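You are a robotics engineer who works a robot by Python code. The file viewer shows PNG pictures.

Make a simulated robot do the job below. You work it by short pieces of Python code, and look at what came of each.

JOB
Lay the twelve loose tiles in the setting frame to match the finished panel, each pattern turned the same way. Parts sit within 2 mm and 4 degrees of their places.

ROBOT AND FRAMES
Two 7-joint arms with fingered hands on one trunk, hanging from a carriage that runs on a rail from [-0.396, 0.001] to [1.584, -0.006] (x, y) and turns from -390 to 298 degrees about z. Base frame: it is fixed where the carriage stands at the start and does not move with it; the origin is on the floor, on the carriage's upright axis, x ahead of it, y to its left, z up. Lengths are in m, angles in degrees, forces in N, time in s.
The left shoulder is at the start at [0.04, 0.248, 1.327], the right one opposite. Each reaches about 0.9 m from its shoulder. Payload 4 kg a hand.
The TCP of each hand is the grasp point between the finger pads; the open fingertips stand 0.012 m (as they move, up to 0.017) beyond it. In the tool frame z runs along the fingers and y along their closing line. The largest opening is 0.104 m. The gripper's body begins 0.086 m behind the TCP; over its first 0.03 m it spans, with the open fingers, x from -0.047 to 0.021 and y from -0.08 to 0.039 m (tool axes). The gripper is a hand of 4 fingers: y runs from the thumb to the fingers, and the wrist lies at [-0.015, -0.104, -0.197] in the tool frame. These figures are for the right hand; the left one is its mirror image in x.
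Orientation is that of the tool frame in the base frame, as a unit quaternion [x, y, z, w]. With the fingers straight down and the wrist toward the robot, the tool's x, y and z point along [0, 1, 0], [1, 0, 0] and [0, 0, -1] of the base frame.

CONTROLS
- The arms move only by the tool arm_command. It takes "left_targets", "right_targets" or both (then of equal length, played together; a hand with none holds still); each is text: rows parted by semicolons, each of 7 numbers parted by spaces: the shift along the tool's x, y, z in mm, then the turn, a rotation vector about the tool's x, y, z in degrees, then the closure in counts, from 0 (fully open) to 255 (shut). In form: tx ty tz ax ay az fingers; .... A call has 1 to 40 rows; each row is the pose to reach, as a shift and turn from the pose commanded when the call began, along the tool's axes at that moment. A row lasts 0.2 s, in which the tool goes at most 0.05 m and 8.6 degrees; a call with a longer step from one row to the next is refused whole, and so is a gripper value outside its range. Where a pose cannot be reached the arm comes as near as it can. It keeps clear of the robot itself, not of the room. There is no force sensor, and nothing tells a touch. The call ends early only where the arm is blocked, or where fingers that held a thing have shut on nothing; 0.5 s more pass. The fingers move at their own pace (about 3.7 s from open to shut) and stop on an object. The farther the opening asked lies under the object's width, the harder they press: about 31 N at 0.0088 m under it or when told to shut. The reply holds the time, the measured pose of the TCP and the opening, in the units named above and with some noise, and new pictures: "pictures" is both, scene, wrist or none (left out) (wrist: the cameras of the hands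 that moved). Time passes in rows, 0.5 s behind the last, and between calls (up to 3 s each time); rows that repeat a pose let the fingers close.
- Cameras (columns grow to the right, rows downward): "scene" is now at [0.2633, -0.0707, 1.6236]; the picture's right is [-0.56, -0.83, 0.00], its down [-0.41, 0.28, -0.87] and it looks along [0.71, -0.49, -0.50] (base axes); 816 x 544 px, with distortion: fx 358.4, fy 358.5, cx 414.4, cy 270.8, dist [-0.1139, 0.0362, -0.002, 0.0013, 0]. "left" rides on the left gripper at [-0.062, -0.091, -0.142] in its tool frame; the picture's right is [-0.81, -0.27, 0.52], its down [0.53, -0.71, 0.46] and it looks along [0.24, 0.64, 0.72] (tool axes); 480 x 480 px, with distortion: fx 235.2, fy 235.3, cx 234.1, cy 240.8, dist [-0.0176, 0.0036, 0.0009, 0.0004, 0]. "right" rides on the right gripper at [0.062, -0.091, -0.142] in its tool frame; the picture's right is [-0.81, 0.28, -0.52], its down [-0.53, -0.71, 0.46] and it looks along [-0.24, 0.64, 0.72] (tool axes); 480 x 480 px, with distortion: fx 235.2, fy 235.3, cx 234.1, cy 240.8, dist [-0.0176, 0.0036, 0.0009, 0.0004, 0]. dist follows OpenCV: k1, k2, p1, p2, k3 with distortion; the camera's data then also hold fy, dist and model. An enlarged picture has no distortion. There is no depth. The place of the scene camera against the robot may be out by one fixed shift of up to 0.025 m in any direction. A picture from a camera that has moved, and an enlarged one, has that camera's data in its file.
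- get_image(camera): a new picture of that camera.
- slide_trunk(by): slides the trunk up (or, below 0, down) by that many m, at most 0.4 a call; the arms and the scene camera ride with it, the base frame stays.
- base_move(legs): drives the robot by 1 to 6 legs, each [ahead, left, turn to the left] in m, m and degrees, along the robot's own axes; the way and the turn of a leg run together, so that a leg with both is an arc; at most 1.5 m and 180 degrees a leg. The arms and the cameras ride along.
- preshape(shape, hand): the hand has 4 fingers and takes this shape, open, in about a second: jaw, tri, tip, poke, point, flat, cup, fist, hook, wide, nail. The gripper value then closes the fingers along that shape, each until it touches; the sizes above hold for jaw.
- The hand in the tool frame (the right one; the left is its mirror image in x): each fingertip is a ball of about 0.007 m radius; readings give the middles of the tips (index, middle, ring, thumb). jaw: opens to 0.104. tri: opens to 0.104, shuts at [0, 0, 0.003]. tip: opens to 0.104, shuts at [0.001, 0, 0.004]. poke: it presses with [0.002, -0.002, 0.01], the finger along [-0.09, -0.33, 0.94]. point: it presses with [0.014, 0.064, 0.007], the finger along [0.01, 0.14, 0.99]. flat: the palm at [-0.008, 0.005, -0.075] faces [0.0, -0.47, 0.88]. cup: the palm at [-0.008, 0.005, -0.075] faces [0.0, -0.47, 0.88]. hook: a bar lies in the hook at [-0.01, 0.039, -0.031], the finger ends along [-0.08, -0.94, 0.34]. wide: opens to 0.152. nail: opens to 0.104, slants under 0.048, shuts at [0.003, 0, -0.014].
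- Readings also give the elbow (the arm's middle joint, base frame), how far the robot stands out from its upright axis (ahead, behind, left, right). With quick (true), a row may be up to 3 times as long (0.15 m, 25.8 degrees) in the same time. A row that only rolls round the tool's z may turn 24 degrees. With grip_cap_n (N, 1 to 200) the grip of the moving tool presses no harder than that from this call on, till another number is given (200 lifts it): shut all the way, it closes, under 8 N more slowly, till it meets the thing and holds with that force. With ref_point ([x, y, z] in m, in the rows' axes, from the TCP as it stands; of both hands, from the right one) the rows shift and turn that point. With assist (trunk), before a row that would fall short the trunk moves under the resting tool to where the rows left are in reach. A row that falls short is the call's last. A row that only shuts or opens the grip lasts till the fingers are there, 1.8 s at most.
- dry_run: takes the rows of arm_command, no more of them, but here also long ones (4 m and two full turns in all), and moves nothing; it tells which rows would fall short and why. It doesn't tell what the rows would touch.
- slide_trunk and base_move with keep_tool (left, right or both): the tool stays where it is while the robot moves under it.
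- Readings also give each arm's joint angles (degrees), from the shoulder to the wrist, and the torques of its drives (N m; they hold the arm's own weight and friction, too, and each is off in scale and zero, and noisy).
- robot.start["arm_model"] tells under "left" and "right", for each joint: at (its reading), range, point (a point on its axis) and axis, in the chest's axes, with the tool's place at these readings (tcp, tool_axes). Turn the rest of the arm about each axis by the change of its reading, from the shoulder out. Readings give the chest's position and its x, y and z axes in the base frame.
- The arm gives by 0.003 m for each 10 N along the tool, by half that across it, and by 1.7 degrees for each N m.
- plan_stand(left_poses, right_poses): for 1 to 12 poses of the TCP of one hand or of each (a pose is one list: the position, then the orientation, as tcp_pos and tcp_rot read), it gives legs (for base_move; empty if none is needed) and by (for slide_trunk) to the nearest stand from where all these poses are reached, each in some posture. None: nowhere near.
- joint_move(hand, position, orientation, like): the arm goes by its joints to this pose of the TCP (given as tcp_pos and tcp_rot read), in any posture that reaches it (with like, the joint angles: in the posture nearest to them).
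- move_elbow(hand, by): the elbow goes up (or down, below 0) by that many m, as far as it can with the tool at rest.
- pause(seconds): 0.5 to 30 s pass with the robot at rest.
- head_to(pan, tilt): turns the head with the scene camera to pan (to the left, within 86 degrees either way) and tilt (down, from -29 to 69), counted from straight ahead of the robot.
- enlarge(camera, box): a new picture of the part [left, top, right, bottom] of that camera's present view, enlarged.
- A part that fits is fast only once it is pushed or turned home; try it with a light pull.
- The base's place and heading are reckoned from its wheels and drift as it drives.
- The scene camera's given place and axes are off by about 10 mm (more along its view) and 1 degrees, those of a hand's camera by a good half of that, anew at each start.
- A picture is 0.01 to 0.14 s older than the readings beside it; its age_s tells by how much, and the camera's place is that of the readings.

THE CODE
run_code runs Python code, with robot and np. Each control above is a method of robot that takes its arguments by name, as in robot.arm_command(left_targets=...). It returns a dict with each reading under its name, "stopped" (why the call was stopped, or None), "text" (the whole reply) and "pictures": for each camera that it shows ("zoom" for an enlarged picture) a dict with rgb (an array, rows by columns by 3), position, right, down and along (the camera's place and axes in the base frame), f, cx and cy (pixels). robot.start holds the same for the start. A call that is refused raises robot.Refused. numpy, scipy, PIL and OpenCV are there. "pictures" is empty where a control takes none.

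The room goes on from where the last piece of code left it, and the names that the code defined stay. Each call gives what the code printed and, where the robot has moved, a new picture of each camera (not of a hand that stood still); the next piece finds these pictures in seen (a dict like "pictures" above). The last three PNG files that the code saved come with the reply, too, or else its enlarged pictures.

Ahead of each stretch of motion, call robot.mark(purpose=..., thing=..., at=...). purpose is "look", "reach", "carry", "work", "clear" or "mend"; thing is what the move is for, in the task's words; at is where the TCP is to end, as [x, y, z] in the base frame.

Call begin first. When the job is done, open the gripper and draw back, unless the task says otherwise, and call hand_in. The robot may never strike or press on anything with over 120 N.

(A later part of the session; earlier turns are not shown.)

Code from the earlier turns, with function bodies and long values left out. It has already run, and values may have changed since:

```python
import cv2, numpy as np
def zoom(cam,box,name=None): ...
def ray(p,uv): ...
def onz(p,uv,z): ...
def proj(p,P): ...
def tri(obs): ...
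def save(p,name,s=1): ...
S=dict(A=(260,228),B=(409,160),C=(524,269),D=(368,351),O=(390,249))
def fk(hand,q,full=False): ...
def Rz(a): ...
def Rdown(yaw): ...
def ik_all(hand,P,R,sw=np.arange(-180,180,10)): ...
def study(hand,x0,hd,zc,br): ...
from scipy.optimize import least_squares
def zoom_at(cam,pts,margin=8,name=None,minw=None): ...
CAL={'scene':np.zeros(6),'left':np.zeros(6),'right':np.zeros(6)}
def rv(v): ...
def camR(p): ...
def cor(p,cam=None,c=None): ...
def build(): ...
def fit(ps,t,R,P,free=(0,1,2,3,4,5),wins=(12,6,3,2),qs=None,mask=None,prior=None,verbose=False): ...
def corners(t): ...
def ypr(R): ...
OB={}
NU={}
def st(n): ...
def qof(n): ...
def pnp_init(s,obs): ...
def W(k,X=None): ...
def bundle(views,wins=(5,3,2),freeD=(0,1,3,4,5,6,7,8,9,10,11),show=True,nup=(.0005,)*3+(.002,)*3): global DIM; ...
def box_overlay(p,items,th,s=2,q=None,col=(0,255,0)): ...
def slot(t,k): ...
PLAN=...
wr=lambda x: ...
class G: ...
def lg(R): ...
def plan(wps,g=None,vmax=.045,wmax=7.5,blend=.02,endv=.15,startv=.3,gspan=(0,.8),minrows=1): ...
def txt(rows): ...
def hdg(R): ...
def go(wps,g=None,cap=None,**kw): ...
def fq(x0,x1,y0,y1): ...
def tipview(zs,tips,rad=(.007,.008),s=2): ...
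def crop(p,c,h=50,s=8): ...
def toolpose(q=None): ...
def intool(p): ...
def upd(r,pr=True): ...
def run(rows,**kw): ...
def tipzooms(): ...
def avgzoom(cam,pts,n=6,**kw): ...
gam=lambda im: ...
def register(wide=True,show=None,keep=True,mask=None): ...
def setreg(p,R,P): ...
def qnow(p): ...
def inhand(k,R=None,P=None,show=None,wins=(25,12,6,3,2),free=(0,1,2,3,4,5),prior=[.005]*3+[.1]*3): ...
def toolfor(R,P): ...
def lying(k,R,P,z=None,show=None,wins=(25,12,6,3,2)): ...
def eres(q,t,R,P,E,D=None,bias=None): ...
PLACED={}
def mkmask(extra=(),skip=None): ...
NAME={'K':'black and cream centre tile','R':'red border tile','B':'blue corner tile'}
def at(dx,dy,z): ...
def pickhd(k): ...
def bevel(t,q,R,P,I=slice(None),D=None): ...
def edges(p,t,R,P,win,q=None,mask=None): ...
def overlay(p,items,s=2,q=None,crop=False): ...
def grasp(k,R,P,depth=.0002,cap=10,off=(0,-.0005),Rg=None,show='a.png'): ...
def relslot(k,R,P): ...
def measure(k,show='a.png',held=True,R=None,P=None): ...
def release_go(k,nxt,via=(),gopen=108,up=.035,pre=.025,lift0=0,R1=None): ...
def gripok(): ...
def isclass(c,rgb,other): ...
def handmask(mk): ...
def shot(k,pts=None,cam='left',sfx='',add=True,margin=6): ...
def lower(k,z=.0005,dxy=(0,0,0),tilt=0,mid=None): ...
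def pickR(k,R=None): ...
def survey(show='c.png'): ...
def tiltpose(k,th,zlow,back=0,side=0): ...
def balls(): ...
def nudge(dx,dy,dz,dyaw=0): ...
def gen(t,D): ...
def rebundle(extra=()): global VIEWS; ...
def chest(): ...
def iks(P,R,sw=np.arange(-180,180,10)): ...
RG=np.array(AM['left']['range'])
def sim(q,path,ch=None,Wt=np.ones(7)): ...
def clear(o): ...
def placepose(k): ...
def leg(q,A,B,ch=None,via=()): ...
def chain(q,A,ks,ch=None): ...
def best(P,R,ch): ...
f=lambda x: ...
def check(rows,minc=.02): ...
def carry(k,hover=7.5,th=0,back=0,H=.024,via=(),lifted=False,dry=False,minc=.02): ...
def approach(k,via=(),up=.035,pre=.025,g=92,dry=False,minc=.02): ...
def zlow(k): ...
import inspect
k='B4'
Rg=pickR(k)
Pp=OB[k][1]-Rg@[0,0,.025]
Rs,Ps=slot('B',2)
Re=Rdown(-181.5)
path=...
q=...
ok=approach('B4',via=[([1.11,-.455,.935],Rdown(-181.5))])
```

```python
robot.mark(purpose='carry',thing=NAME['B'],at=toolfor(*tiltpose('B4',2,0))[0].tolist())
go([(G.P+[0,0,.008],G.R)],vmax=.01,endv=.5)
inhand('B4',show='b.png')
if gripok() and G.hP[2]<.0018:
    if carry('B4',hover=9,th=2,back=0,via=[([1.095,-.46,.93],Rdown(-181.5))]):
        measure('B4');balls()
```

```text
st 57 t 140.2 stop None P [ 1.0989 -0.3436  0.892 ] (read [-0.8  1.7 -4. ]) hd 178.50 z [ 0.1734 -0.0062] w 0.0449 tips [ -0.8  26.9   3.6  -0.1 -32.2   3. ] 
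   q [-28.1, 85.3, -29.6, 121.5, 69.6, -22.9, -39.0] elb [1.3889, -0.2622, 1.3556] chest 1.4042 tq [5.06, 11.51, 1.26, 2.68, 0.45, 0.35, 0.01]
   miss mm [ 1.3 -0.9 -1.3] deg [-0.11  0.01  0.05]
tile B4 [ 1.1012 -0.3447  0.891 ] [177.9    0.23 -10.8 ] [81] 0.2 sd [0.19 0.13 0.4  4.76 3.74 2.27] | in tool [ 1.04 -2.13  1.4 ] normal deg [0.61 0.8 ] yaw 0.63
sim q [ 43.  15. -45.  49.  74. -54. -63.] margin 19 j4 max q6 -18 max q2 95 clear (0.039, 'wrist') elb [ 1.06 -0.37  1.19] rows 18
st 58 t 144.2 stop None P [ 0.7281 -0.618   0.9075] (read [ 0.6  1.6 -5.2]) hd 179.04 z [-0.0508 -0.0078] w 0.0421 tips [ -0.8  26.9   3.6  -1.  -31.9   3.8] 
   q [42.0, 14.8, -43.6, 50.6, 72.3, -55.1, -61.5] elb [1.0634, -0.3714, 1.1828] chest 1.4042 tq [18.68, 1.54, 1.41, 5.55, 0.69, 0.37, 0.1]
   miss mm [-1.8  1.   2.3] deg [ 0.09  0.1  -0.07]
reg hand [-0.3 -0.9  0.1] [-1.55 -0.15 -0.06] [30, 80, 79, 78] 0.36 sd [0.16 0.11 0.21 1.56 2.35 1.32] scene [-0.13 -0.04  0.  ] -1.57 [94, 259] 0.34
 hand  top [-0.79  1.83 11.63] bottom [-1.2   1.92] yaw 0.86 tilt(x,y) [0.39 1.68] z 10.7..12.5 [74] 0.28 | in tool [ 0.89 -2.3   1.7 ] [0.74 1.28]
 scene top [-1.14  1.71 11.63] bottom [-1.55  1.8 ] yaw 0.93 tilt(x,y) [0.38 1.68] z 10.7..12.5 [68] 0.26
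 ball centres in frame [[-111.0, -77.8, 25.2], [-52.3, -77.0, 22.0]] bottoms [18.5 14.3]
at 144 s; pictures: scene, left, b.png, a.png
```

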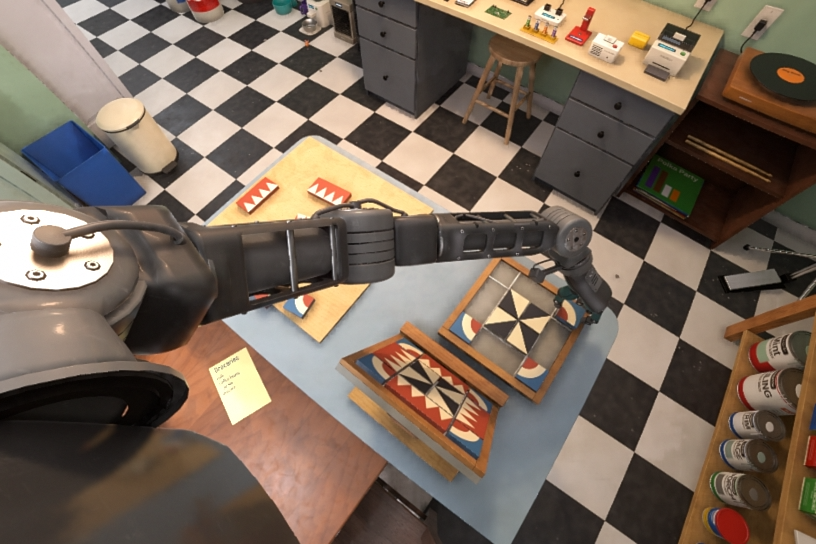

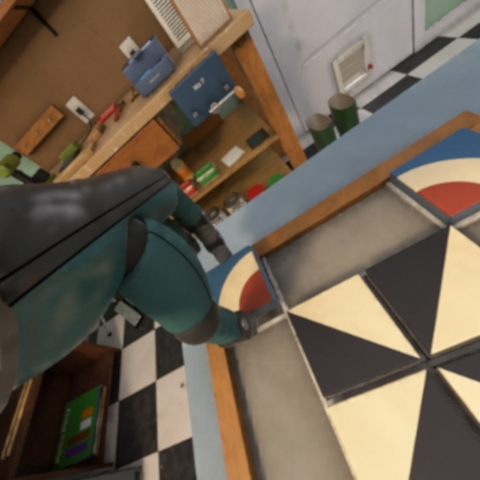

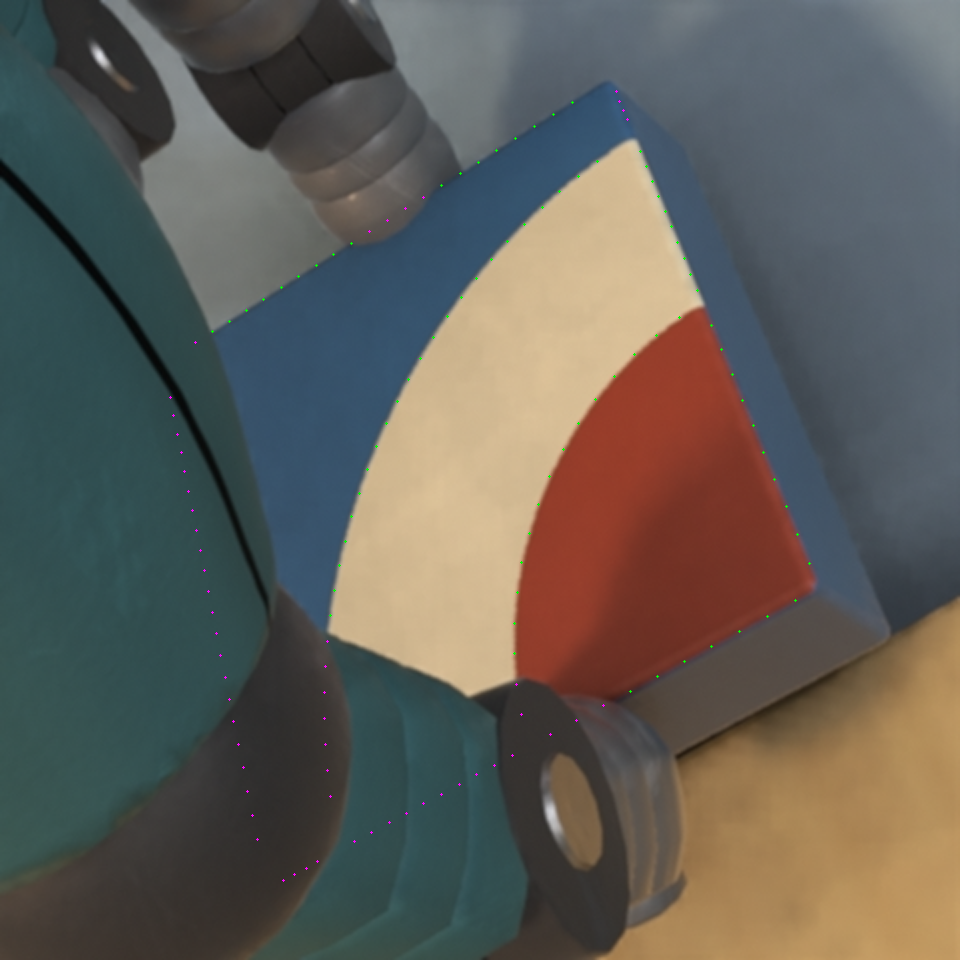

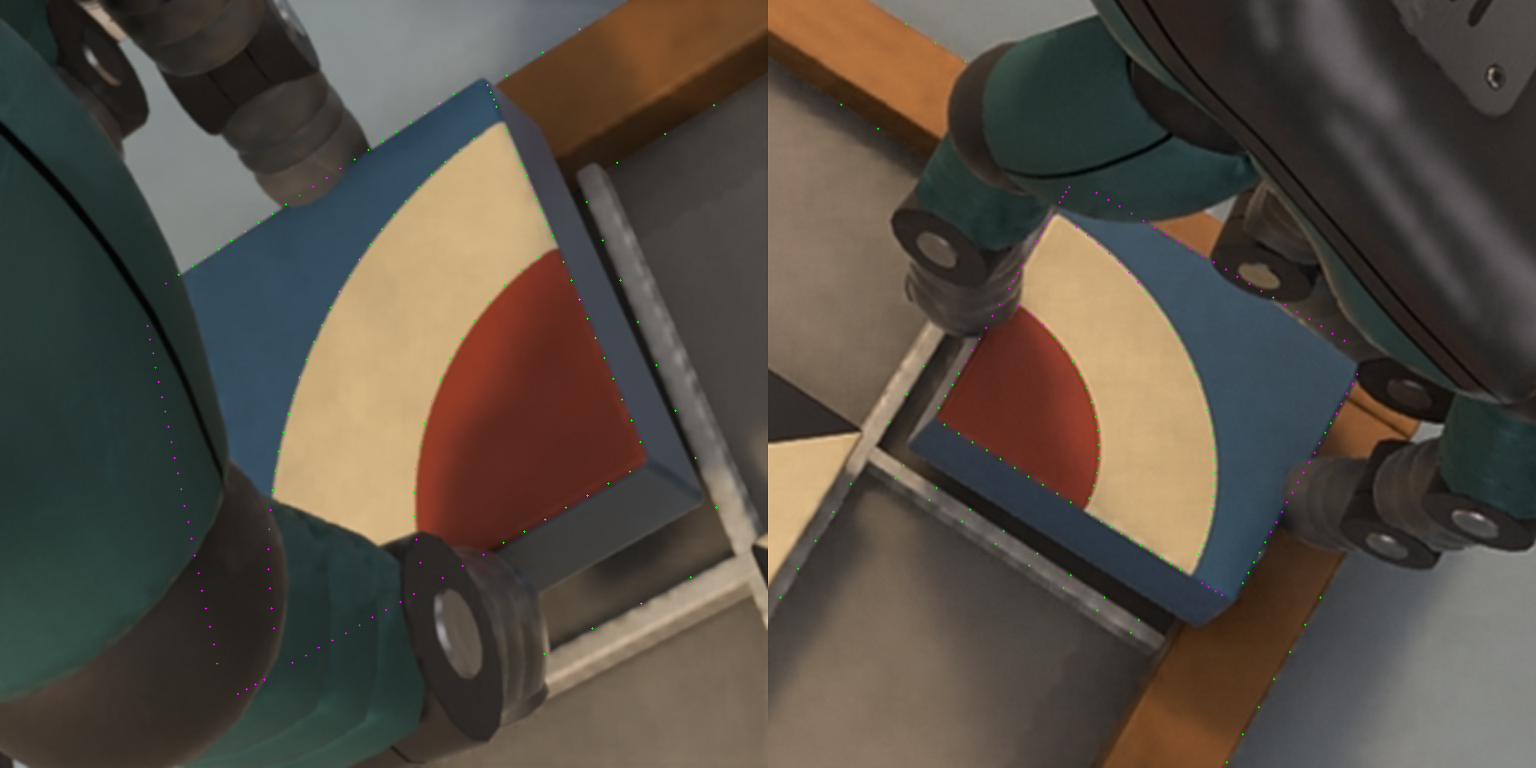

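```python
k='B4'
go([toolfor(*tiltpose(k,2,8.5,-.4,-.4)),toolfor(*tiltpose(k,2,4.5,0,0)),toolfor(*tiltpose(k,2,1.0,0))],vmax=.003,blend=0,startv=.5,endv=.4)
measure(k);balls()
```

```text
st 59 t 145.6 stop None P [ 0.7301 -0.6175  0.8979] (read [-0.4 -0.7 -4.1]) hd 178.10 z [-0.0583 -0.0087] w 0.0421 tips [ -0.8  26.9   3.6  -1.  -31.9   3.8] 
   q [42.1, 13.9, -43.0, 47.8, 73.6, -54.8, -65.3] elb [1.0553, -0.3703, 1.1819] chest 1.4042 tq [19.01, 0.33, 1.23, 5.12, 0.77, 0.39, 0.04]
   miss mm [0.1 1.5 0.3] deg [ 0.14  0.03 -0.12]
reg hand [-2.1 -0.5 -2.5] [-1.51  0.07  0.02] [17, 66, 75, 74] 0.45 sd [0.39 0.18 0.35 2.11 2.69 2.03] scene [-0.17 -0.11  0.  ] -1.58 [90, 244] 0.37
 hand  top [2.79 2.08 4.73] bottom [2.28 2.07] yaw -0.07 tilt(x,y) [-0.04  2.09] z 3.8..5.7 [73] 0.26 | in tool [ 0.96 -2.26  1.76] [0.63 1.22]
 scene top [1.22 1.39 4.73] bottom [0.71 1.38] yaw 0.21 tilt(x,y) [-0.04  2.09] z 3.8..5.7 [67] 0.17
 ball centres in frame [[-107.4, -77.0, 18.6], [-48.7, -77.2, 15.0]] bottoms [11.9  7.3]
at 146 s; pictures: scene, left, a.png
```

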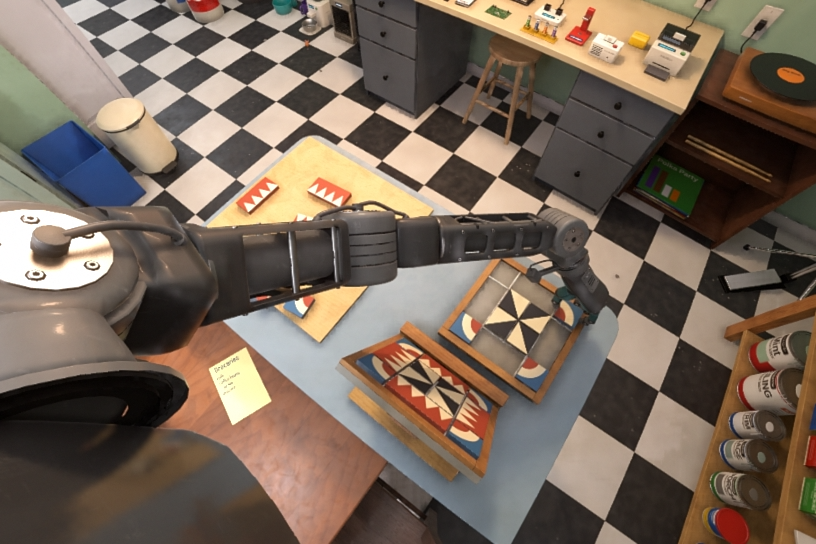

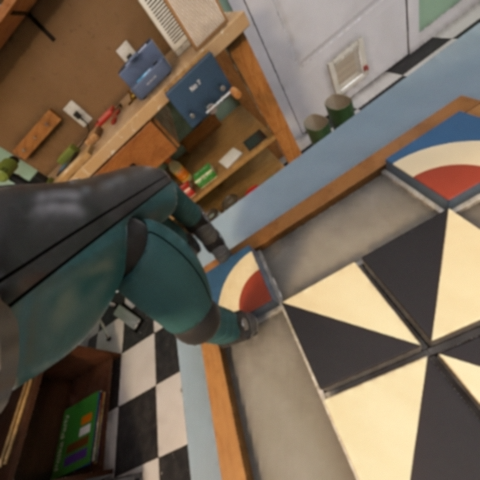

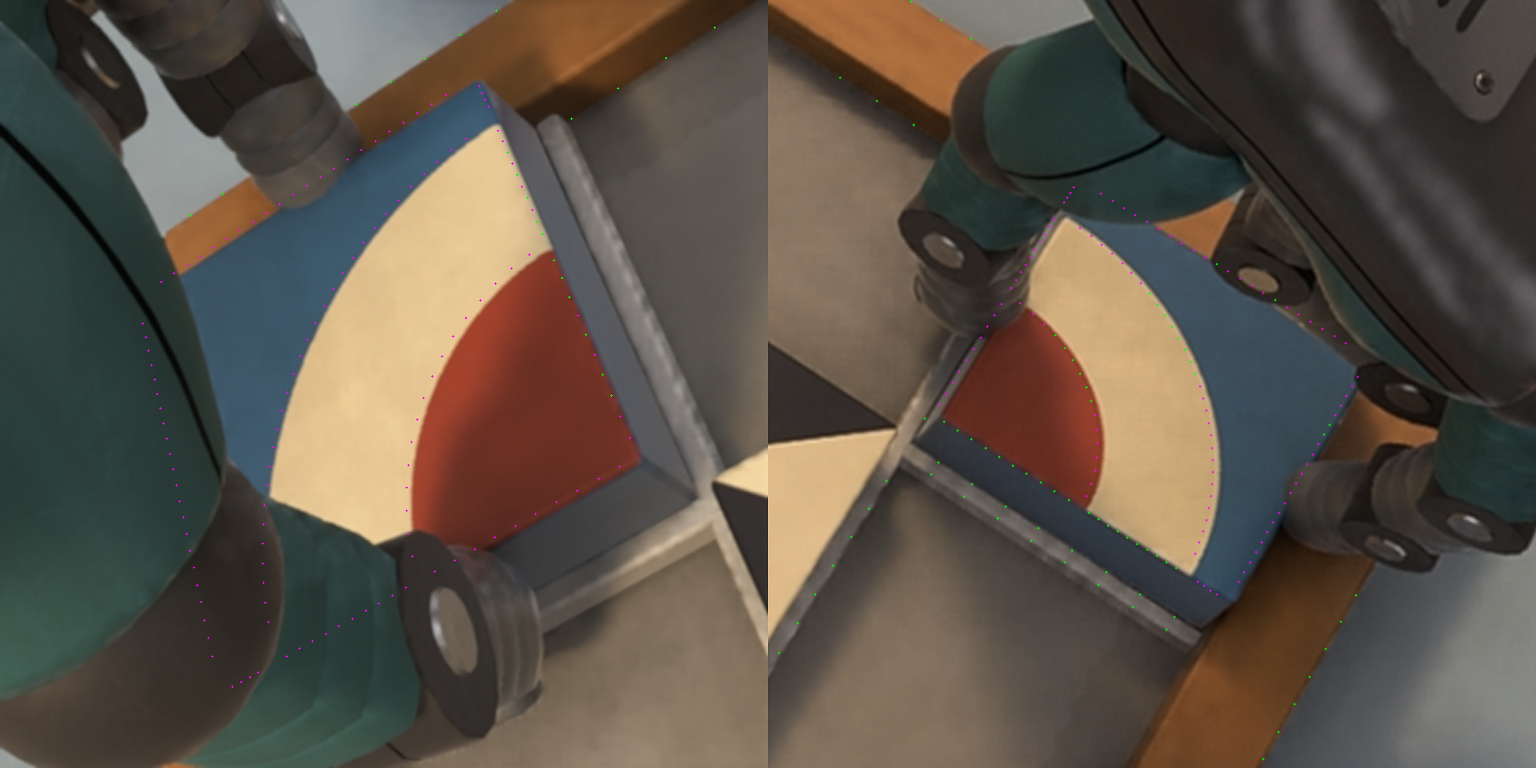

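```python
def jointreg(ps,items,wins,free=(0,1,2,3,4,5),prior=[.002]*3+[.003]*3):
    """items: (t,R,P,mask,weight) ; returns apparent frame pose"""
    RF0,PF0=OB['F'];free=list(free);qs=[cor(p) for p in ps];x=np.zeros(len(free));pw=1/np.array(prior)[free]
    def T(x):
        y=np.zeros(6);y[free]=x;A=rv(y[3:]);return lambda R,P:(A@R,PF0+A@(P-PF0)+y[:3])
    for w in wins:
        t_=T(x);Es=[(q,t,R,P,edges(p,t,*t_(R,P),w,q,mk),wt) for p,q in zip(ps,qs) for t,R,P,mk,wt in items];Es=[e for e in Es if len(e[4][0])]
        def f(x):
            t_=T(x);return np.concatenate([eres(q,t,*t_(R,P),E) for q,t,R,P,E,wt in Es])
        W0=np.concatenate([[e[5]]*len(e[4][0]) for e in Es])
        for it in range(4):
            r0=f(x);sc=max(.4,w/(1+2*it));wt=W0/np.sqrt(1+(r0/sc)**2)
            o=least_squares(lambda x:np.r_[f(x)*wt,x*pw],x,x_scale=1e-3,max_nfev=8);x=o.x
    r0=f(x);sd=np.sqrt(np.diag(np.linalg.inv(o.jac.T@o.jac)))
    n={t:sum(len(e[4][0]) for e in Es if e[1]==t) for t in 'FKBR'}
    return *T(x)(RF0,PF0),dict(n=n,rms=round(float(np.sqrt(np.mean(r0**2))),2),sd=sd)
def measure(k,show='a.png',held=True,R=None,P=None):
    if R is None: R,P=G.R@G.hR,G.P+G.R@G.hP
    pt=shot(k,corners(k[0])@R.T+P,add=False,margin=10);R,P,i=fit([pt],k[0],R,P,wins=(25,12,6,3),prior=[.004]*3+[.08]*3,qs=[qnow(pt)],mask=mkmask(skip=k))
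    mk=mkmask([(k[0],R,P)],skip=k);c=OB['F'][0].T@(P-OB['F'][1]);cx,cy=np.clip(c[:2],-.03,.03)
    ps=[shot('F',fq(*b),sfx=str(j),add=False,margin=0) for j,b in enumerate([(-.122,cx,-.122,cy),(-.122,cx,cy,.122),(cx,.122,-.122,cy),(cx,.122,cy,.122)])]
    def others(j):
        sv=dict(PLACED);PLACED.pop(k,None);m=handmask(mkmask([(k[0],R,P)],skip=j));PLACED.update(sv);return m
    items=[('F',*OB['F'],handmask(mk),.7)]+[(j[0],*PLACED[j],others(j),.7) for j in list(PLACED) if j!=k]
    RF,PF,iF=jointreg(ps,items,(12,6,3,2))
    q0=qnow(pt);setreg(ps[0],RF,PF);q=qnow(pt);A=camR(q)@camR(q0).T;R,P=A@R,A@(P-q0['position'])+q['position']
    s=shot(k,[P],cam='scene',add=False);s2=shot('F',fq(-.12,.12,-.12,.12),cam='scene',add=False)
    RS,PS,iS=jointreg([s,s2],items,(4,2,1.5),free=(0,1,5),prior=[.02]*3+[.5]*3);qs=cor(s);A=OB['F'][0]@RS.T;R0=camR(s)
    NU['s%d'%G.n]=np.r_[R0.T@(A@(qs['position']-PS)+OB['F'][1]-s['position']),lg(R0.T@A@camR(qs))]-CAL['scene']
    print('reg hand',((PF-OB['F'][1])*1000).round(1),ypr(RF),iF['n'],iF['rms'],'sd',(iF['sd']*1000).round(2),'scene',((PS-OB['F'][1])*1000).round(2),ypr(RS)[0],iS['n'],iS['rms'])
    mo=handmask(mkmask(skip=k))
    R,P,i=fit([pt],k[0],R,P,wins=(4,2),prior=[.004]*3+[.08]*3,qs=[q],mask=mo);print(' hand ',relslot(k,R,P),i['n'],i['rms'],'| in tool',(G.R.T@(P-G.P)*1000).round(2),np.degrees((G.R.T@R)[:2,2]).round(2))
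    R1,P1,i=fit([s],k[0],R,P,free=(0,1,5),wins=(4,2,1.5),prior=[.0005]*3+[.01]*3,qs=[qnow(s)],mask=mo);print(' scene',relslot(k,R1,P1),i['n'],i['rms'])
    P=(P+P1)/2
    if held: G.hR=G.R.T@R;G.hP=G.R.T@(P-G.P)
    G.tR,G.tP=R,P;G.ps=ps;G.items=items
    if show:
        it=[(k[0],R,P),('F',*OB['F'])];s['mask']=mo;im=overlay(s,it,3,qnow(s));c=proj(qnow(s),P)[0]*3
        save(np.hstack([overlay(pt,it,2,q),cv2.getRectSubPix(im,(960,960),(float(c[0]),float(c[1])))]),show,.8)
    return R,P
measure('B4');balls()
```

```text
reg hand [-0.2  1.  -0.7] [-1.55  0.04  0.09] {'F': 207, 'K': 775, 'B': 256, 'R': 0} 0.25 sd [0.04 0.04 0.13 1.01 1.4  0.66] scene [-0.14 -0.15  0.  ] -1.55 {'F': 330, 'K': 718, 'B': 283, 'R': 0} 0.38
 hand  top [0.89 0.47 2.71] bottom [0.39 0.46] yaw 0.01 tilt(x,y) [-0.04  2.05] z 1.8..3.6 [73] 0.3 | in tool [ 0.98 -2.22  1.81] [0.59 1.18]
 scene top [0.65 0.39 2.71] bottom [0.15 0.37] yaw 0.03 tilt(x,y) [-0.04  2.05] z 1.8..3.6 [68] 0.25
 ball centres in frame [[-109.3, -78.6, 16.5], [-50.6, -78.7, 13.0]] bottoms [9.8 5.3]
at 146 s; pictures: a.png
```

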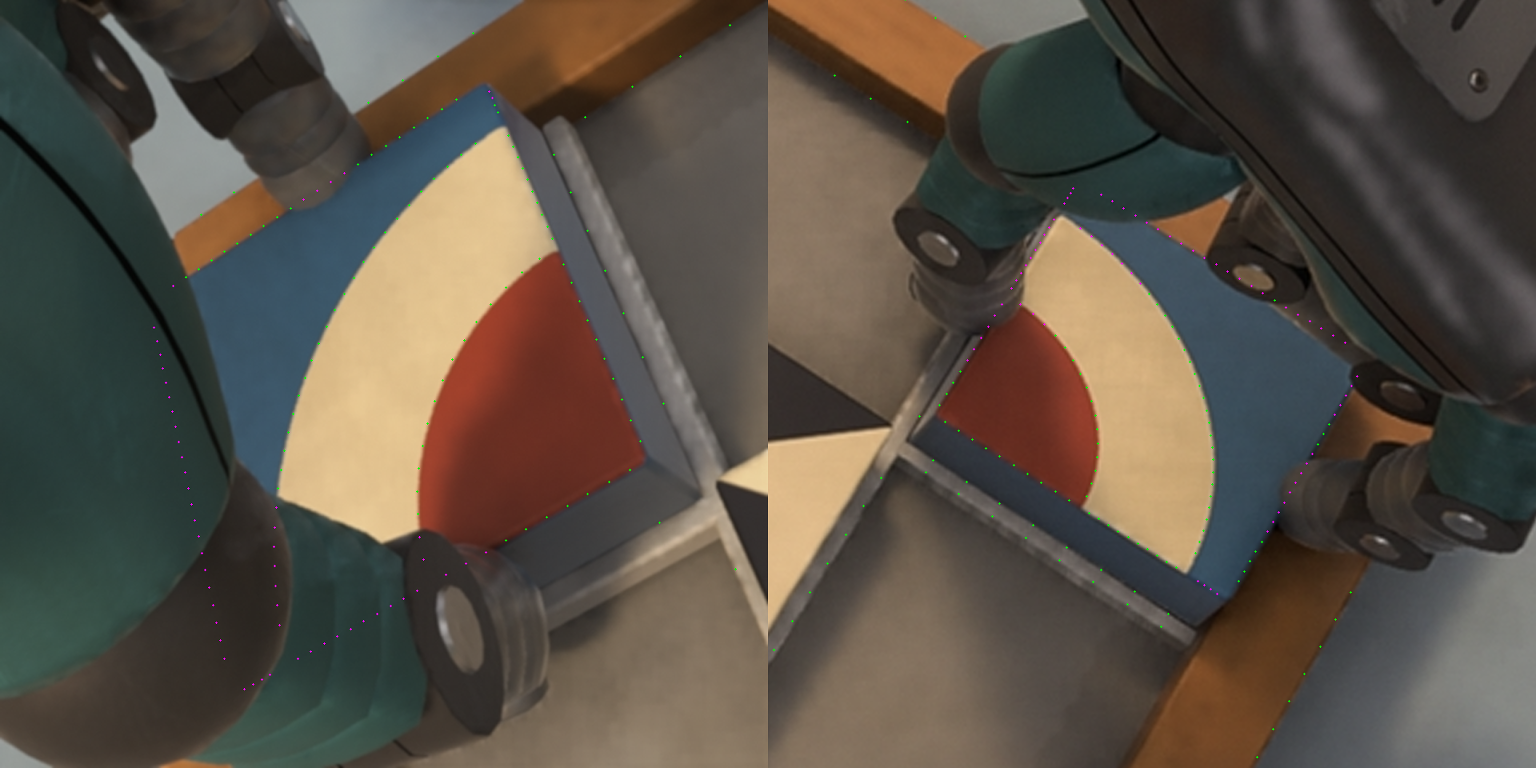

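```python
print(release_go('B4',None,gopen=112))
def loop(k,via1,via2,q=None,th=0):
    Rg=pickR(k);Pp=OB[k][1]-Rg@[0,0,.025];Rs,Ps=slot(k[0],PLAN[k][0]);Re=Rdown(PLAN[k][1]-1.5)@rv(np.radians([-th,0,0]))
    path=[(G.P,G.R),(G.P+[0,0,.035],G.R),*[(np.array(a),b) for a,b in via1],(Pp+[0,0,.012],Rg),(OB[k][1],Rg),(OB[k][1]+[0,0,.04],Rg),*[(np.array(a),b) for a,b in via2],(Ps+[0,0,.03],Re),(Ps,Re)]
    q=G.r['left_joint angles'] if q is None else q
    for a,b in zip(path[:-1],path[1:]):
        o=sim(q,[a,b]);q=o[-1][0];Q=np.array([x[0] for x in o]);print(q.round(0),o[-1][1][3].round(2),clear(o),'maxq6 %.0f'%Q[:,5].max(),'err',(np.linalg.norm(o[-1][2]+[0,0,.007]-b[0])*1000).round(1))
v=[([1.12,-.50,.93],Rdown(-130))]
print(pickhd('B3'));loop('B3',v,v,th=-3)
```

```text
st 60 t 146.7 stop None P [ 0.7299 -0.6175  0.8978] (read [-0.3 -0.6 -4.2]) hd 178.10 z [-0.0582 -0.0088] w 0.062 tips [  0.   36.3   3.7   0.2 -38.4   2.6] 
   q [42.1, 13.9, -43.0, 47.8, 73.6, -54.8, -65.3] elb [1.0614, -0.3706, 1.1818] chest 1.4042 tq [18.79, 1.45, 0.88, 5.12, 0.74, 0.28, 0.05]
   miss mm [-0.4  1.  -0.7] deg [ 0.03  0.09 -0.03]
reg hand [-0.2  0.9 -0.6] [-1.55  0.03  0.1 ] {'F': 205, 'K': 773, 'B': 256, 'R': 0} 0.24 sd [0.04 0.04 0.13 1.03 1.41 0.67] scene [-0.08 -0.13  0.  ] -1.54 {'F': 336, 'K': 727, 'B': 285, 'R': 0} 0.39
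 hand  top [ 0.51  0.42 -0.2 ] bottom [0.52 0.39] yaw 0.11 tilt(x,y) [-0.13 -0.05] z -0.3..-0.1 [82] 0.21 | in tool [ 1.04 -2.15  4.52] [0.52 3.27]
 scene top [ 0.43  0.27 -0.2 ] bottom [0.45 0.24] yaw 0.20 tilt(x,y) [-0.13 -0.05] z -0.3..-0.1 [76] 0.18
True
-81.72000000000001
[ 42.  17. -43.  55.  72. -58. -60.] [ 1.07 -0.37  1.19] (0.09, 'upper') maxq6 -56 err 0.2
[-44.  71.   4. 113.  48. -24.  13.] [ 1.4  -0.2   1.31] (0.099, 'upper') maxq6 -24 err 0.2
[-67.  -3.  28. 134.  18. -35.  13.] [1.2  0.13 1.25] (0.106, 'cam') maxq6 -25 err 0.2
[-66.   2.  24. 128.  11. -31.  22.] [1.22 0.12 1.25] (0.115, 'cam') maxq6 -31 err 0.1
[-67.  -3.  28. 135.  18. -36.  13.] [1.2  0.13 1.25] (0.114, 'cam') maxq6 -32 err 0.1
[-45.  75.   3. 113.  45. -21.  21.] [ 1.4  -0.22  1.33] (0.106, 'cam') maxq6 -21 err 1.5
[ 35.  36. -42.  69.  79. -62. -62.] [ 1.19 -0.36  1.19] (0.141, 'cam') maxq6 -21 err 0.3
[ 34.  34. -42.  63.  79. -60. -66.] [ 1.18 -0.36  1.18] (0.145, 'upper') maxq6 -60 err 0.2
at 147 s; pictures: scene, left, b.png
```

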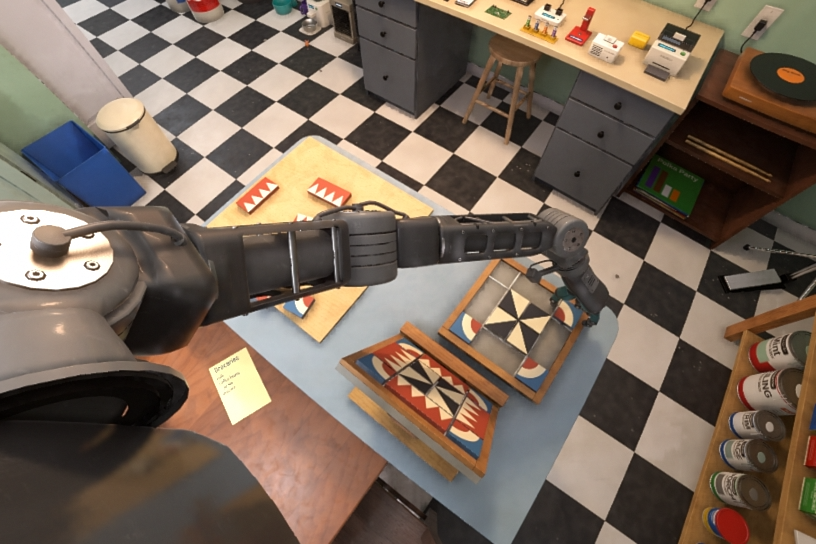

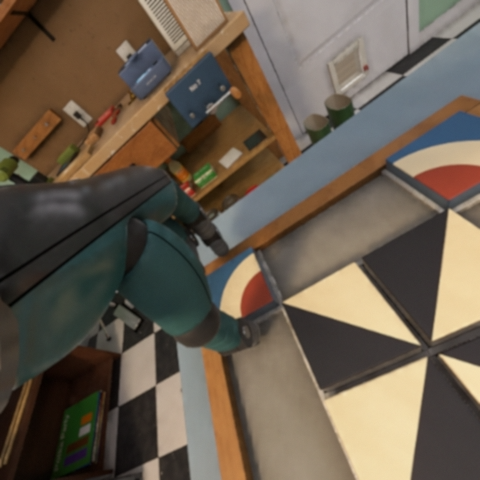

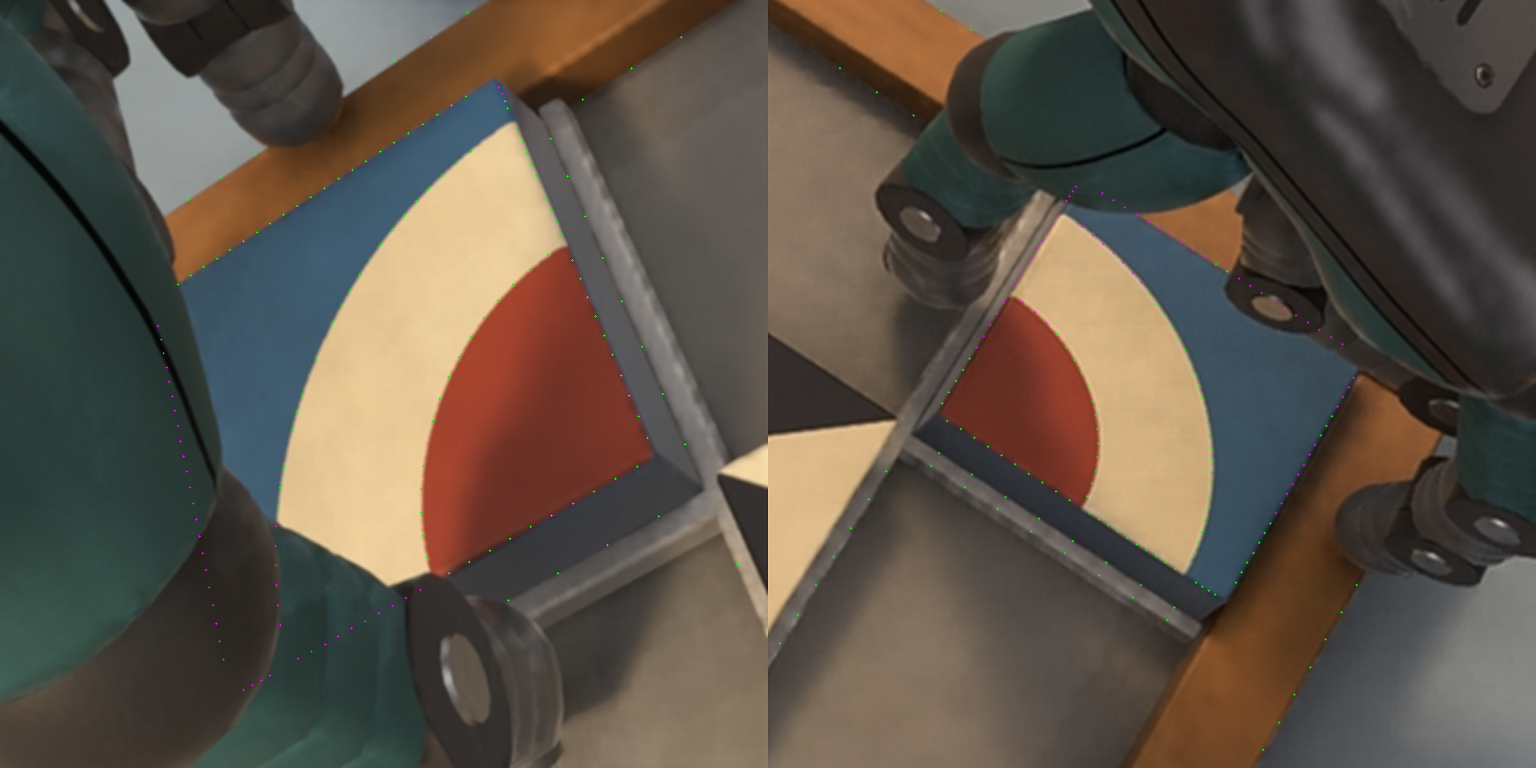

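```python
def loopq(k,via1,via2,q,P0,R0,th=0,ch=None,pr=False):
    Rg=pickR(k);Pp=OB[k][1]-Rg@[0,0,.025];Rs,Ps=slot(k[0],PLAN[k][0]);Re=Rdown(PLAN[k][1]-1.5)@rv(np.radians([-th,0,0]))
    path=[(P0,R0),(P0+[0,0,.035],R0),*[(np.array(a),b) for a,b in via1],(Pp+[0,0,.012],Rg),(OB[k][1],Rg),(OB[k][1]+[0,0,.04],Rg),*[(np.array(a),b) for a,b in via2],(Ps+[0,0,.03],Re),(Ps,Re)]
    O=[];qs=[]
    for a,b in zip(path[:-1],path[1:]):
        o=sim(q,[a,b],ch);q=o[-1][0];O+=o;qs.append(q)
        if pr: print('  ',q.round(0),o[-1][1][3].round(2))
    Q=np.array([x[0] for x in O]);m=np.minimum(Q-RG[:,0],RG[:,1]-Q)
    return dict(m=round(m.min()),j=m.min(0).argmin()+1,q6=round(Q[:,5].max()),q2=round(Q[:,1].max()),cl=clear(O[::3]),step=np.abs(np.diff(Q,axis=0)).max().round(1),qp=qs[len(via1)+2].round(0),qe=q.round(0)),q,Ps,Re
q0=G.r['left_joint angles'];c0,A0=chest()
for pl in [(3,-180),(3,-270),(3,-90)]:
    PLAN['B3']=pl;h=pickhd('B3')
    for dz in (0,.06):
        for f in (0,.5,1):
            v1=[([1.12,-.50,.93],Rdown(-182+(h+182)*f))];v2=[([1.12,-.50,.93],Rdown(pl[1]+(h-pl[1])*.5))]
            print(pl,round(h),dz,f,loopq('B3',v1,v2,q0,G.P,G.R,ch=(c0+[0,0,dz],A0))[0])
PLAN['B3']=(3,-180)
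```

```text
(3, -180) -82 0 0 {'m': 0, 'j': np.int64(1), 'q6': -23, 'q2': 83, 'cl': (0.09, 'upper'), 'step': np.float64(6.7), 'qp': array([-64.,  -2.,  26., 128.,  15., -32.,  14.]), 'qe': array([ 31.,  32., -36.,  63.,  78., -62., -69.])}
(3, -180) -82 0 0.5 {'m': -1, 'j': np.int64(1), 'q6': -20, 'q2': 78, 'cl': (0.09, 'upper'), 'step': np.float64(5.9), 'qp': array([-66.,   2.,  24., 128.,  11., -31.,  21.]), 'qe': array([ 33.,  34., -41.,  63.,  82., -59., -69.])}
(3, -180) -82 0 1 {'m': -30, 'j': np.int64(1), 'q6': 30, 'q2': 147, 'cl': (0.076, 'cam'), 'step': np.float64(11.1), 'qp': array([-68.,   7.,  22., 128.,   5., -30.,  32.]), 'qe': array([-96., 147.,  37.,  63.,   5.,  30.,  73.])}
(3, -180) -82 0.06 0 {'m': -9, 'j': np.int64(5), 'q6': 60, 'q2': 92, 'cl': (0.107, 'cam'), 'step': np.float64(10.8), 'qp': array([-56.,  72., -26., 116., 142.,  53., -49.]), 'qe': array([  68.,   30., -128.,   48.,  173.,  -34., -104.])}
(3, -180) -82 0.06 0.5 {'m': 2, 'j': np.int64(1), 'q6': -22, 'q2': 65, 'cl': (0.107, 'cam'), 'step': np.float64(4.0), 'qp': array([-60.,   3.,  21., 116.,   7., -25.,  23.]), 'qe': array([ 34.,  27., -41.,  48.,  84., -56., -80.])}
(3, -180) -82 0.06 1 {'m': -1, 'j': np.int64(1), 'q6': -14, 'q2': 75, 'cl': (0.076, 'cam'), 'step': np.float64(6.2), 'qp': array([-64.,  15.,  15., 116., -10., -25.,  51.]), 'qe': array([ 40.,  32., -59.,  48.,  99., -50., -80.])}
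(3, -270) -172 0 0 {'m': -65, 'j': np.int64(1), 'q6': -36, 'q2': 187, 'cl': (0.09, 'upper'), 'step': np.float64(63.9), 'qp': array([-66.,  36.,  29., 112.,  94., -53., -94.]), 'qe': array([-103.,  169.,   32.,   31.,  160.,  -83., -159.])}
(3, -270) -172 0 0.5 {'m': -65, 'j': np.int64(1), 'q6': -34, 'q2': 187, 'cl': (0.09, 'upper'), 'step': np.float64(63.9), 'qp': array([-66.,  36.,  29., 112.,  94., -53., -94.]), 'qe': array([-103.,  169.,   32.,   31.,  160.,  -83., -159.])}
(3, -270) -172 0 1 {'m': -65, 'j': np.int64(1), 'q6': -32, 'q2': 187, 'cl': (0.09, 'upper'), 'step': np.float64(63.9), 'qp': array([-66.,  36.,  29., 112.,  94., -53., -94.]), 'qe': array([-103.,  169.,   32.,   31.,  160.,  -83., -159.])}
(3, -270) -172 0.06 0 {'m': -768, 'j': np.int64(7), 'q6': -29, 'q2': 394, 'cl': (0.119, 'upper'), 'step': np.float64(638.9), 'qp': array([ -65.,   56.,   10.,  101.,  116.,  -33., -107.]), 'qe': array([  68.,  376., -843., -327.,  855.,  -80.,  928.])}
(3, -270) -172 0.06 0.5 {'m': -1113, 'j': np.int64(7), 'q6': 220, 'q2': 128, 'cl': (0.119, 'upper'), 'step': np.float64(927.5), 'qp': array([ -65.,   55.,   10.,  101.,  115.,  -33., -107.]), 'qe': array([ 724., -696.,  456., -200., 1050.,  220.,  716.])}
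(3, -270) -172 0.06 1 {'m': -718, 'j': np.int64(2), 'q6': 280, 'q2': 84, 'cl': (0.116, 'wrist'), 'step': np.float64(854.1), 'qp': array([ -65.,   55.,   11.,  101.,  115.,  -33., -107.]), 'qe': array([-318., -741.,    5., -296.,  159., -226., -338.])}
(3, -90) 8 0 0 {'m': -48, 'j': np.int64(7), 'q6': -37, 'q2': 84, 'cl': (0.058, 'fore'), 'step': np.float64(4.4), 'qp': array([   2.,   78.,  -66.,  126.,   35.,  -90., -176.]), 'qe': array([  95.,   17., -159.,   87.,   36.,  -37., -220.])}
(3, -90) 8 0 0.5 {'m': 12, 'j': np.int64(4), 'q6': -47, 'q2': 46, 'cl': (0.041, 'fore'), 'step': np.float64(3.1), 'qp': array([-41.,  -5.,  16., 126., -29., -95., 105.]), 'qe': array([ 11.,  17., -20.,  87.,  -6., -64.,  45.])}
(3, -90) 8 0 1 {'m': -44, 'j': np.int64(7), 'q6': -36, 'q2': 85, 'cl': (0.058, 'fore'), 'step': np.float64(4.0), 'qp': array([  30.,   79.,  -96.,  126.,   38.,  -87., -172.]), 'qe': array([  96.,   14., -163.,   87.,   36.,  -36., -216.])}
(3, -90) 8 0.06 0 {'m': -40, 'j': np.int64(7), 'q6': -33, 'q2': 76, 'cl': (0.058, 'fore'), 'step': np.float64(4.6), 'qp': array([  12.,   71.,  -81.,  114.,   33.,  -85., -175.]), 'qe': array([  86.,   10., -164.,   76.,   34.,  -33., -211.])}
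(3, -90) 8 0.06 0.5 {'m': 8, 'j': np.int64(2), 'q6': -41, 'q2': 39, 'cl': (0.016, 'fore'), 'step': np.float64(4.4), 'qp': array([-35., -14.,  22., 114., -36., -82., 101.]), 'qe': array([ 10.,   8., -13.,  76., -13., -53.,  40.])}
(3, -90) 8 0.06 1 {'m': -39, 'j': np.int64(7), 'q6': -33, 'q2': 77, 'cl': (0.058, 'fore'), 'step': np.float64(4.4), 'qp': array([  18.,   71.,  -87.,  114.,   34.,  -84., -173.]), 'qe': array([  86.,   10., -165.,   76.,   34.,  -33., -210.])}
at 147 s; pictures: none, as the robot has not moved
```

```python
import time
for nm,P,R in [('now',G.P,G.R),('B3',OB['B3'][1],pickR('B3'))]:
    S=iks(P,R,np.arange(-30,121,10))
    print(nm,type(S))
    for s in S:
        q=np.array(s[1] if isinstance(s,tuple) else s)
        if len(q)==7 and q[5]<0: print(s[0] if isinstance(s,tuple) else '',q.round(0),(A0@fk('left',q,True)[2][3]+c0).round(2))
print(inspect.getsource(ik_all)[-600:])
```

```text
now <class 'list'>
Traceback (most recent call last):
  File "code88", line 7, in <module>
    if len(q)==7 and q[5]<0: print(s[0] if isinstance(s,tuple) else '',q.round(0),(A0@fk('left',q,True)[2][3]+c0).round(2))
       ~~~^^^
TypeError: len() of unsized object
at 147 s; pictures: none, as the robot has not moved
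```

```python
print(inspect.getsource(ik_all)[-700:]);print(S[:2])
```

```text
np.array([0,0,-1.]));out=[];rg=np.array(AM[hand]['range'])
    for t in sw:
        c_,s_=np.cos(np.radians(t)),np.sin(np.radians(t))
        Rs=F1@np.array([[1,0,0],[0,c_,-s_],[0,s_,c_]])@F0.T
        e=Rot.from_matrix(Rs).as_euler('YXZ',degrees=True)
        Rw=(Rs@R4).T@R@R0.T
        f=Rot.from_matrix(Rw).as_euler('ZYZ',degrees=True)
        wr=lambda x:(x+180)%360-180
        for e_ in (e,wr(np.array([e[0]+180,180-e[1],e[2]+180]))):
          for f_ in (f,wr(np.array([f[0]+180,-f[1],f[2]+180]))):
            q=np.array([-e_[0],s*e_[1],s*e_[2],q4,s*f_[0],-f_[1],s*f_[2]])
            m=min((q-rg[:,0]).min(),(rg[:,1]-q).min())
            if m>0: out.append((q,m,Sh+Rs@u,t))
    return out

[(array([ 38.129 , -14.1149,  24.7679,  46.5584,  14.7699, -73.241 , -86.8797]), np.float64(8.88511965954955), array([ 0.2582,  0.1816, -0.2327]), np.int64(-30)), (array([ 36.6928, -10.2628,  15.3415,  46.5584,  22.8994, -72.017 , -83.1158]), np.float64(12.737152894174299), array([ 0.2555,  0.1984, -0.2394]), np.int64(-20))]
at 147 s; pictures: none, as the robot has not moved
```

```python
for nm,P,R in [('now',G.P,G.R),('B3',OB['B3'][1],pickR('B3'))]:
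    print(nm)
    for q,m,e,t in iks(P,R,np.arange(-30,121,15)):
        if q[5]<0: print(t,q.round(0),round(m),(A0@e+c0).round(2))
t0=time.time()
for vp in ([1.12,-.50,.93],[1.07,-.47,.93],[1.22,-.52,.93],[1.3,-.5,.93]):
    for h in (-182,-165,-150,-135):
        v1=[(vp,Rdown(h))]
        print(vp,h,loopq('B3',v1,v1,q0,G.P,G.R)[0])
print(time.time()-t0)
```

```text
now
-30 [ 38. -14.  25.  47.  15. -73. -87.] 9 [ 0.95 -0.31  1.17]
-15 [ 36.  -8.  11.  47.  27. -71. -81.] 15 [ 0.97 -0.32  1.16]
0 [ 36.  -2.  -3.  47.  39. -68. -76.] 21 [ 1.   -0.33  1.16]
15 [ 37.   4. -17.  47.  51. -64. -72.] 27 [ 1.02 -0.34  1.16]
30 [ 39.  10. -31.  47.  63. -59. -68.] 33 [ 1.04 -0.36  1.17]
45 [ 43.  14. -45.  47.  76. -54. -66.] 37 [ 1.06 -0.37  1.19]
60 [ 48.  18. -60.  47.  89. -48. -65.] 41 [ 1.07 -0.39  1.2 ]
75 [ 54.  20. -76.  47. 104. -43. -66.] 43 [ 1.07 -0.41  1.23]
90 [ 61.  21. -92.  47. 120. -37. -69.] 44 [ 1.07 -0.42  1.25]
105 [  67.   20. -108.   47.  139.  -33.  -76.] 25 [ 1.06 -0.43  1.27]
120 [  73.   17. -124.   47.  161.  -30.  -85.] 3 [ 1.04 -0.44  1.3 ]
B3
60 [-57. -14.  32. 128.  26. -36.  -8.] 9 [1.13 0.12 1.21]
75 [-64.  -2.  26. 128.  15. -32.  14.] 2 [1.2  0.12 1.24]
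[1.12, -0.5, 0.93] -182 {'m': -33, 'j': np.int64(1), 'q6': -22, 'q2': 145, 'cl': (0.09, 'upper'), 'step': np.float64(6.7), 'qp': array([-64.,  -2.,  26., 128.,  15., -32.,  14.]), 'qe': array([ -99.,  145.,   44.,   63.,  174.,  -30., -101.])}
[1.12, -0.5, 0.93] -165 {'m': -33, 'j': np.int64(1), 'q6': -15, 'q2': 145, 'cl': (0.09, 'upper'), 'step': np.float64(9.3), 'qp': array([-64.,  -1.,  26., 128.,  15., -32.,  15.]), 'qe': array([ -99.,  145.,   44.,   63.,  173.,  -30., -100.])}
[1.12, -0.5, 0.93] -150 {'m': 9, 'j': np.int64(4), 'q6': -2, 'q2': 100, 'cl': (0.09, 'upper'), 'step': np.float64(31.4), 'qp': array([  29.,   91., -118.,  128.,  -34.,  -62.,  143.]), 'qe': array([ 33.,  34., -40.,  63.,  82., -60., -69.])}
[1.12, -0.5, 0.93] -135 {'m': -1, 'j': np.int64(1), 'q6': -15, 'q2': 83, 'cl': (0.09, 'upper'), 'step': np.float64(9.0), 'qp': array([-66.,   2.,  24., 128.,  11., -31.,  21.]), 'qe': array([ 33.,  34., -41.,  63.,  82., -59., -69.])}
[1.07, -0.47, 0.93] -182 {'m': 9, 'j': np.int64(4), 'q6': 64, 'q2': 102, 'cl': (0.09, 'upper'), 'step': np.float64(10.7), 'qp': array([-22.,  91., -67., 128., 146.,  63., -36.]), 'qe': array([ 31.,  32., -36.,  63.,  78., -62., -69.])}
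[1.07, -0.47, 0.93] -165 {'m': 9, 'j': np.int64(4), 'q6': -6, 'q2': 99, 'cl': (0.09, 'upper'), 'step': np.float64(21.9), 'qp': array([  3.,  91., -92., 128., -34., -63., 144.]), 'qe': array([ 31.,  32., -37.,  63.,  79., -61., -69.])}
[1.07, -0.47, 0.93] -150 {'m': -1, 'j': np.int64(1), 'q6': -15, 'q2': 84, 'cl': (0.09, 'upper'), 'step': np.float64(8.4), 'qp': array([-66.,   2.,  24., 128.,  11., -31.,  22.]), 'qe': array([ 33.,  34., -41.,  63.,  82., -59., -69.])}
[1.07, -0.47, 0.93] -135 {'m': -2, 'j': np.int64(1), 'q6': -26, 'q2': 73, 'cl': (0.082, 'cam'), 'step': np.float64(4.7), 'qp': array([-66.,   3.,  24., 128.,  10., -31.,  24.]), 'qe': array([ 34.,  34., -42.,  63.,  83., -59., -69.])}
[1.22, -0.52, 0.93] -182 {'m': -32, 'j': np.int64(1), 'q6': -28, 'q2': 146, 'cl': (0.09, 'upper'), 'step': np.float64(10.0), 'qp': array([-63.,  -4.,  27., 128.,  17., -32.,  10.]), 'qe': array([ -98.,  146.,   41.,   63.,  178.,  -30., -103.])}
[1.22, -0.52, 0.93] -165 {'m': 0, 'j': np.int64(1), 'q6': -29, 'q2': 84, 'cl': (0.09, 'upper'), 'step': np.float64(7.3), 'qp': array([-63.,  -4.,  27., 128.,  17., -32.,  11.]), 'qe': array([ 34.,  35., -43.,  63.,  83., -58., -69.])}
[1.22, -0.52, 0.93] -150 {'m': 0, 'j': np.int64(1), 'q6': -23, 'q2': 88, 'cl': (0.09, 'upper'), 'step': np.float64(13.3), 'qp': array([-64.,  -2.,  26., 128.,  16., -32.,  13.]), 'qe': array([ 34.,  35., -43.,  63.,  84., -58., -69.])}
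[1.22, -0.52, 0.93] -135 {'m': -33, 'j': np.int64(1), 'q6': -8, 'q2': 144, 'cl': (0.09, 'upper'), 'step': np.float64(11.8), 'qp': array([-64.,  -1.,  25., 128.,  14., -31.,  16.]), 'qe': array([-99., 144.,  45.,  63., 172., -30., -99.])}
[1.3, -0.5, 0.93] -182 {'m': 0, 'j': np.int64(1), 'q6': -33, 'q2': 83, 'cl': (0.09, 'upper'), 'step': np.float64(7.9), 'qp': array([-62.,  -5.,  27., 128.,  19., -33.,   7.]), 'qe': array([ 34.,  35., -42.,  63.,  83., -59., -69.])}
[1.3, -0.5, 0.93] -165 {'m': 0, 'j': np.int64(1), 'q6': -33, 'q2': 81, 'cl': (0.09, 'upper'), 'step': np.float64(4.1), 'qp': array([-62.,  -5.,  27., 128.,  18., -33.,   8.]), 'qe': array([ 34.,  35., -42.,  63.,  83., -59., -69.])}
[1.3, -0.5, 0.93] -150 {'m': 0, 'j': np.int64(1), 'q6': -31, 'q2': 83, 'cl': (0.09, 'upper'), 'step': np.float64(5.8), 'qp': array([-63.,  -4.,  27., 128.,  18., -32.,   9.]), 'qe': array([ 34.,  35., -43.,  63.,  83., -59., -69.])}
[1.3, -0.5, 0.93] -135 {'m': 0, 'j': np.int64(1), 'q6': -19, 'q2': 86, 'cl': (0.09, 'upper'), 'step': np.float64(17.2), 'qp': array([-63.,  -3.,  26., 128.,  16., -32.,  12.]), 'qe': array([ 34.,  35., -42.,  63.,  83., -59., -69.])}
2.6690762042999268
at 147 s; pictures: none, as the robot has not moved
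```

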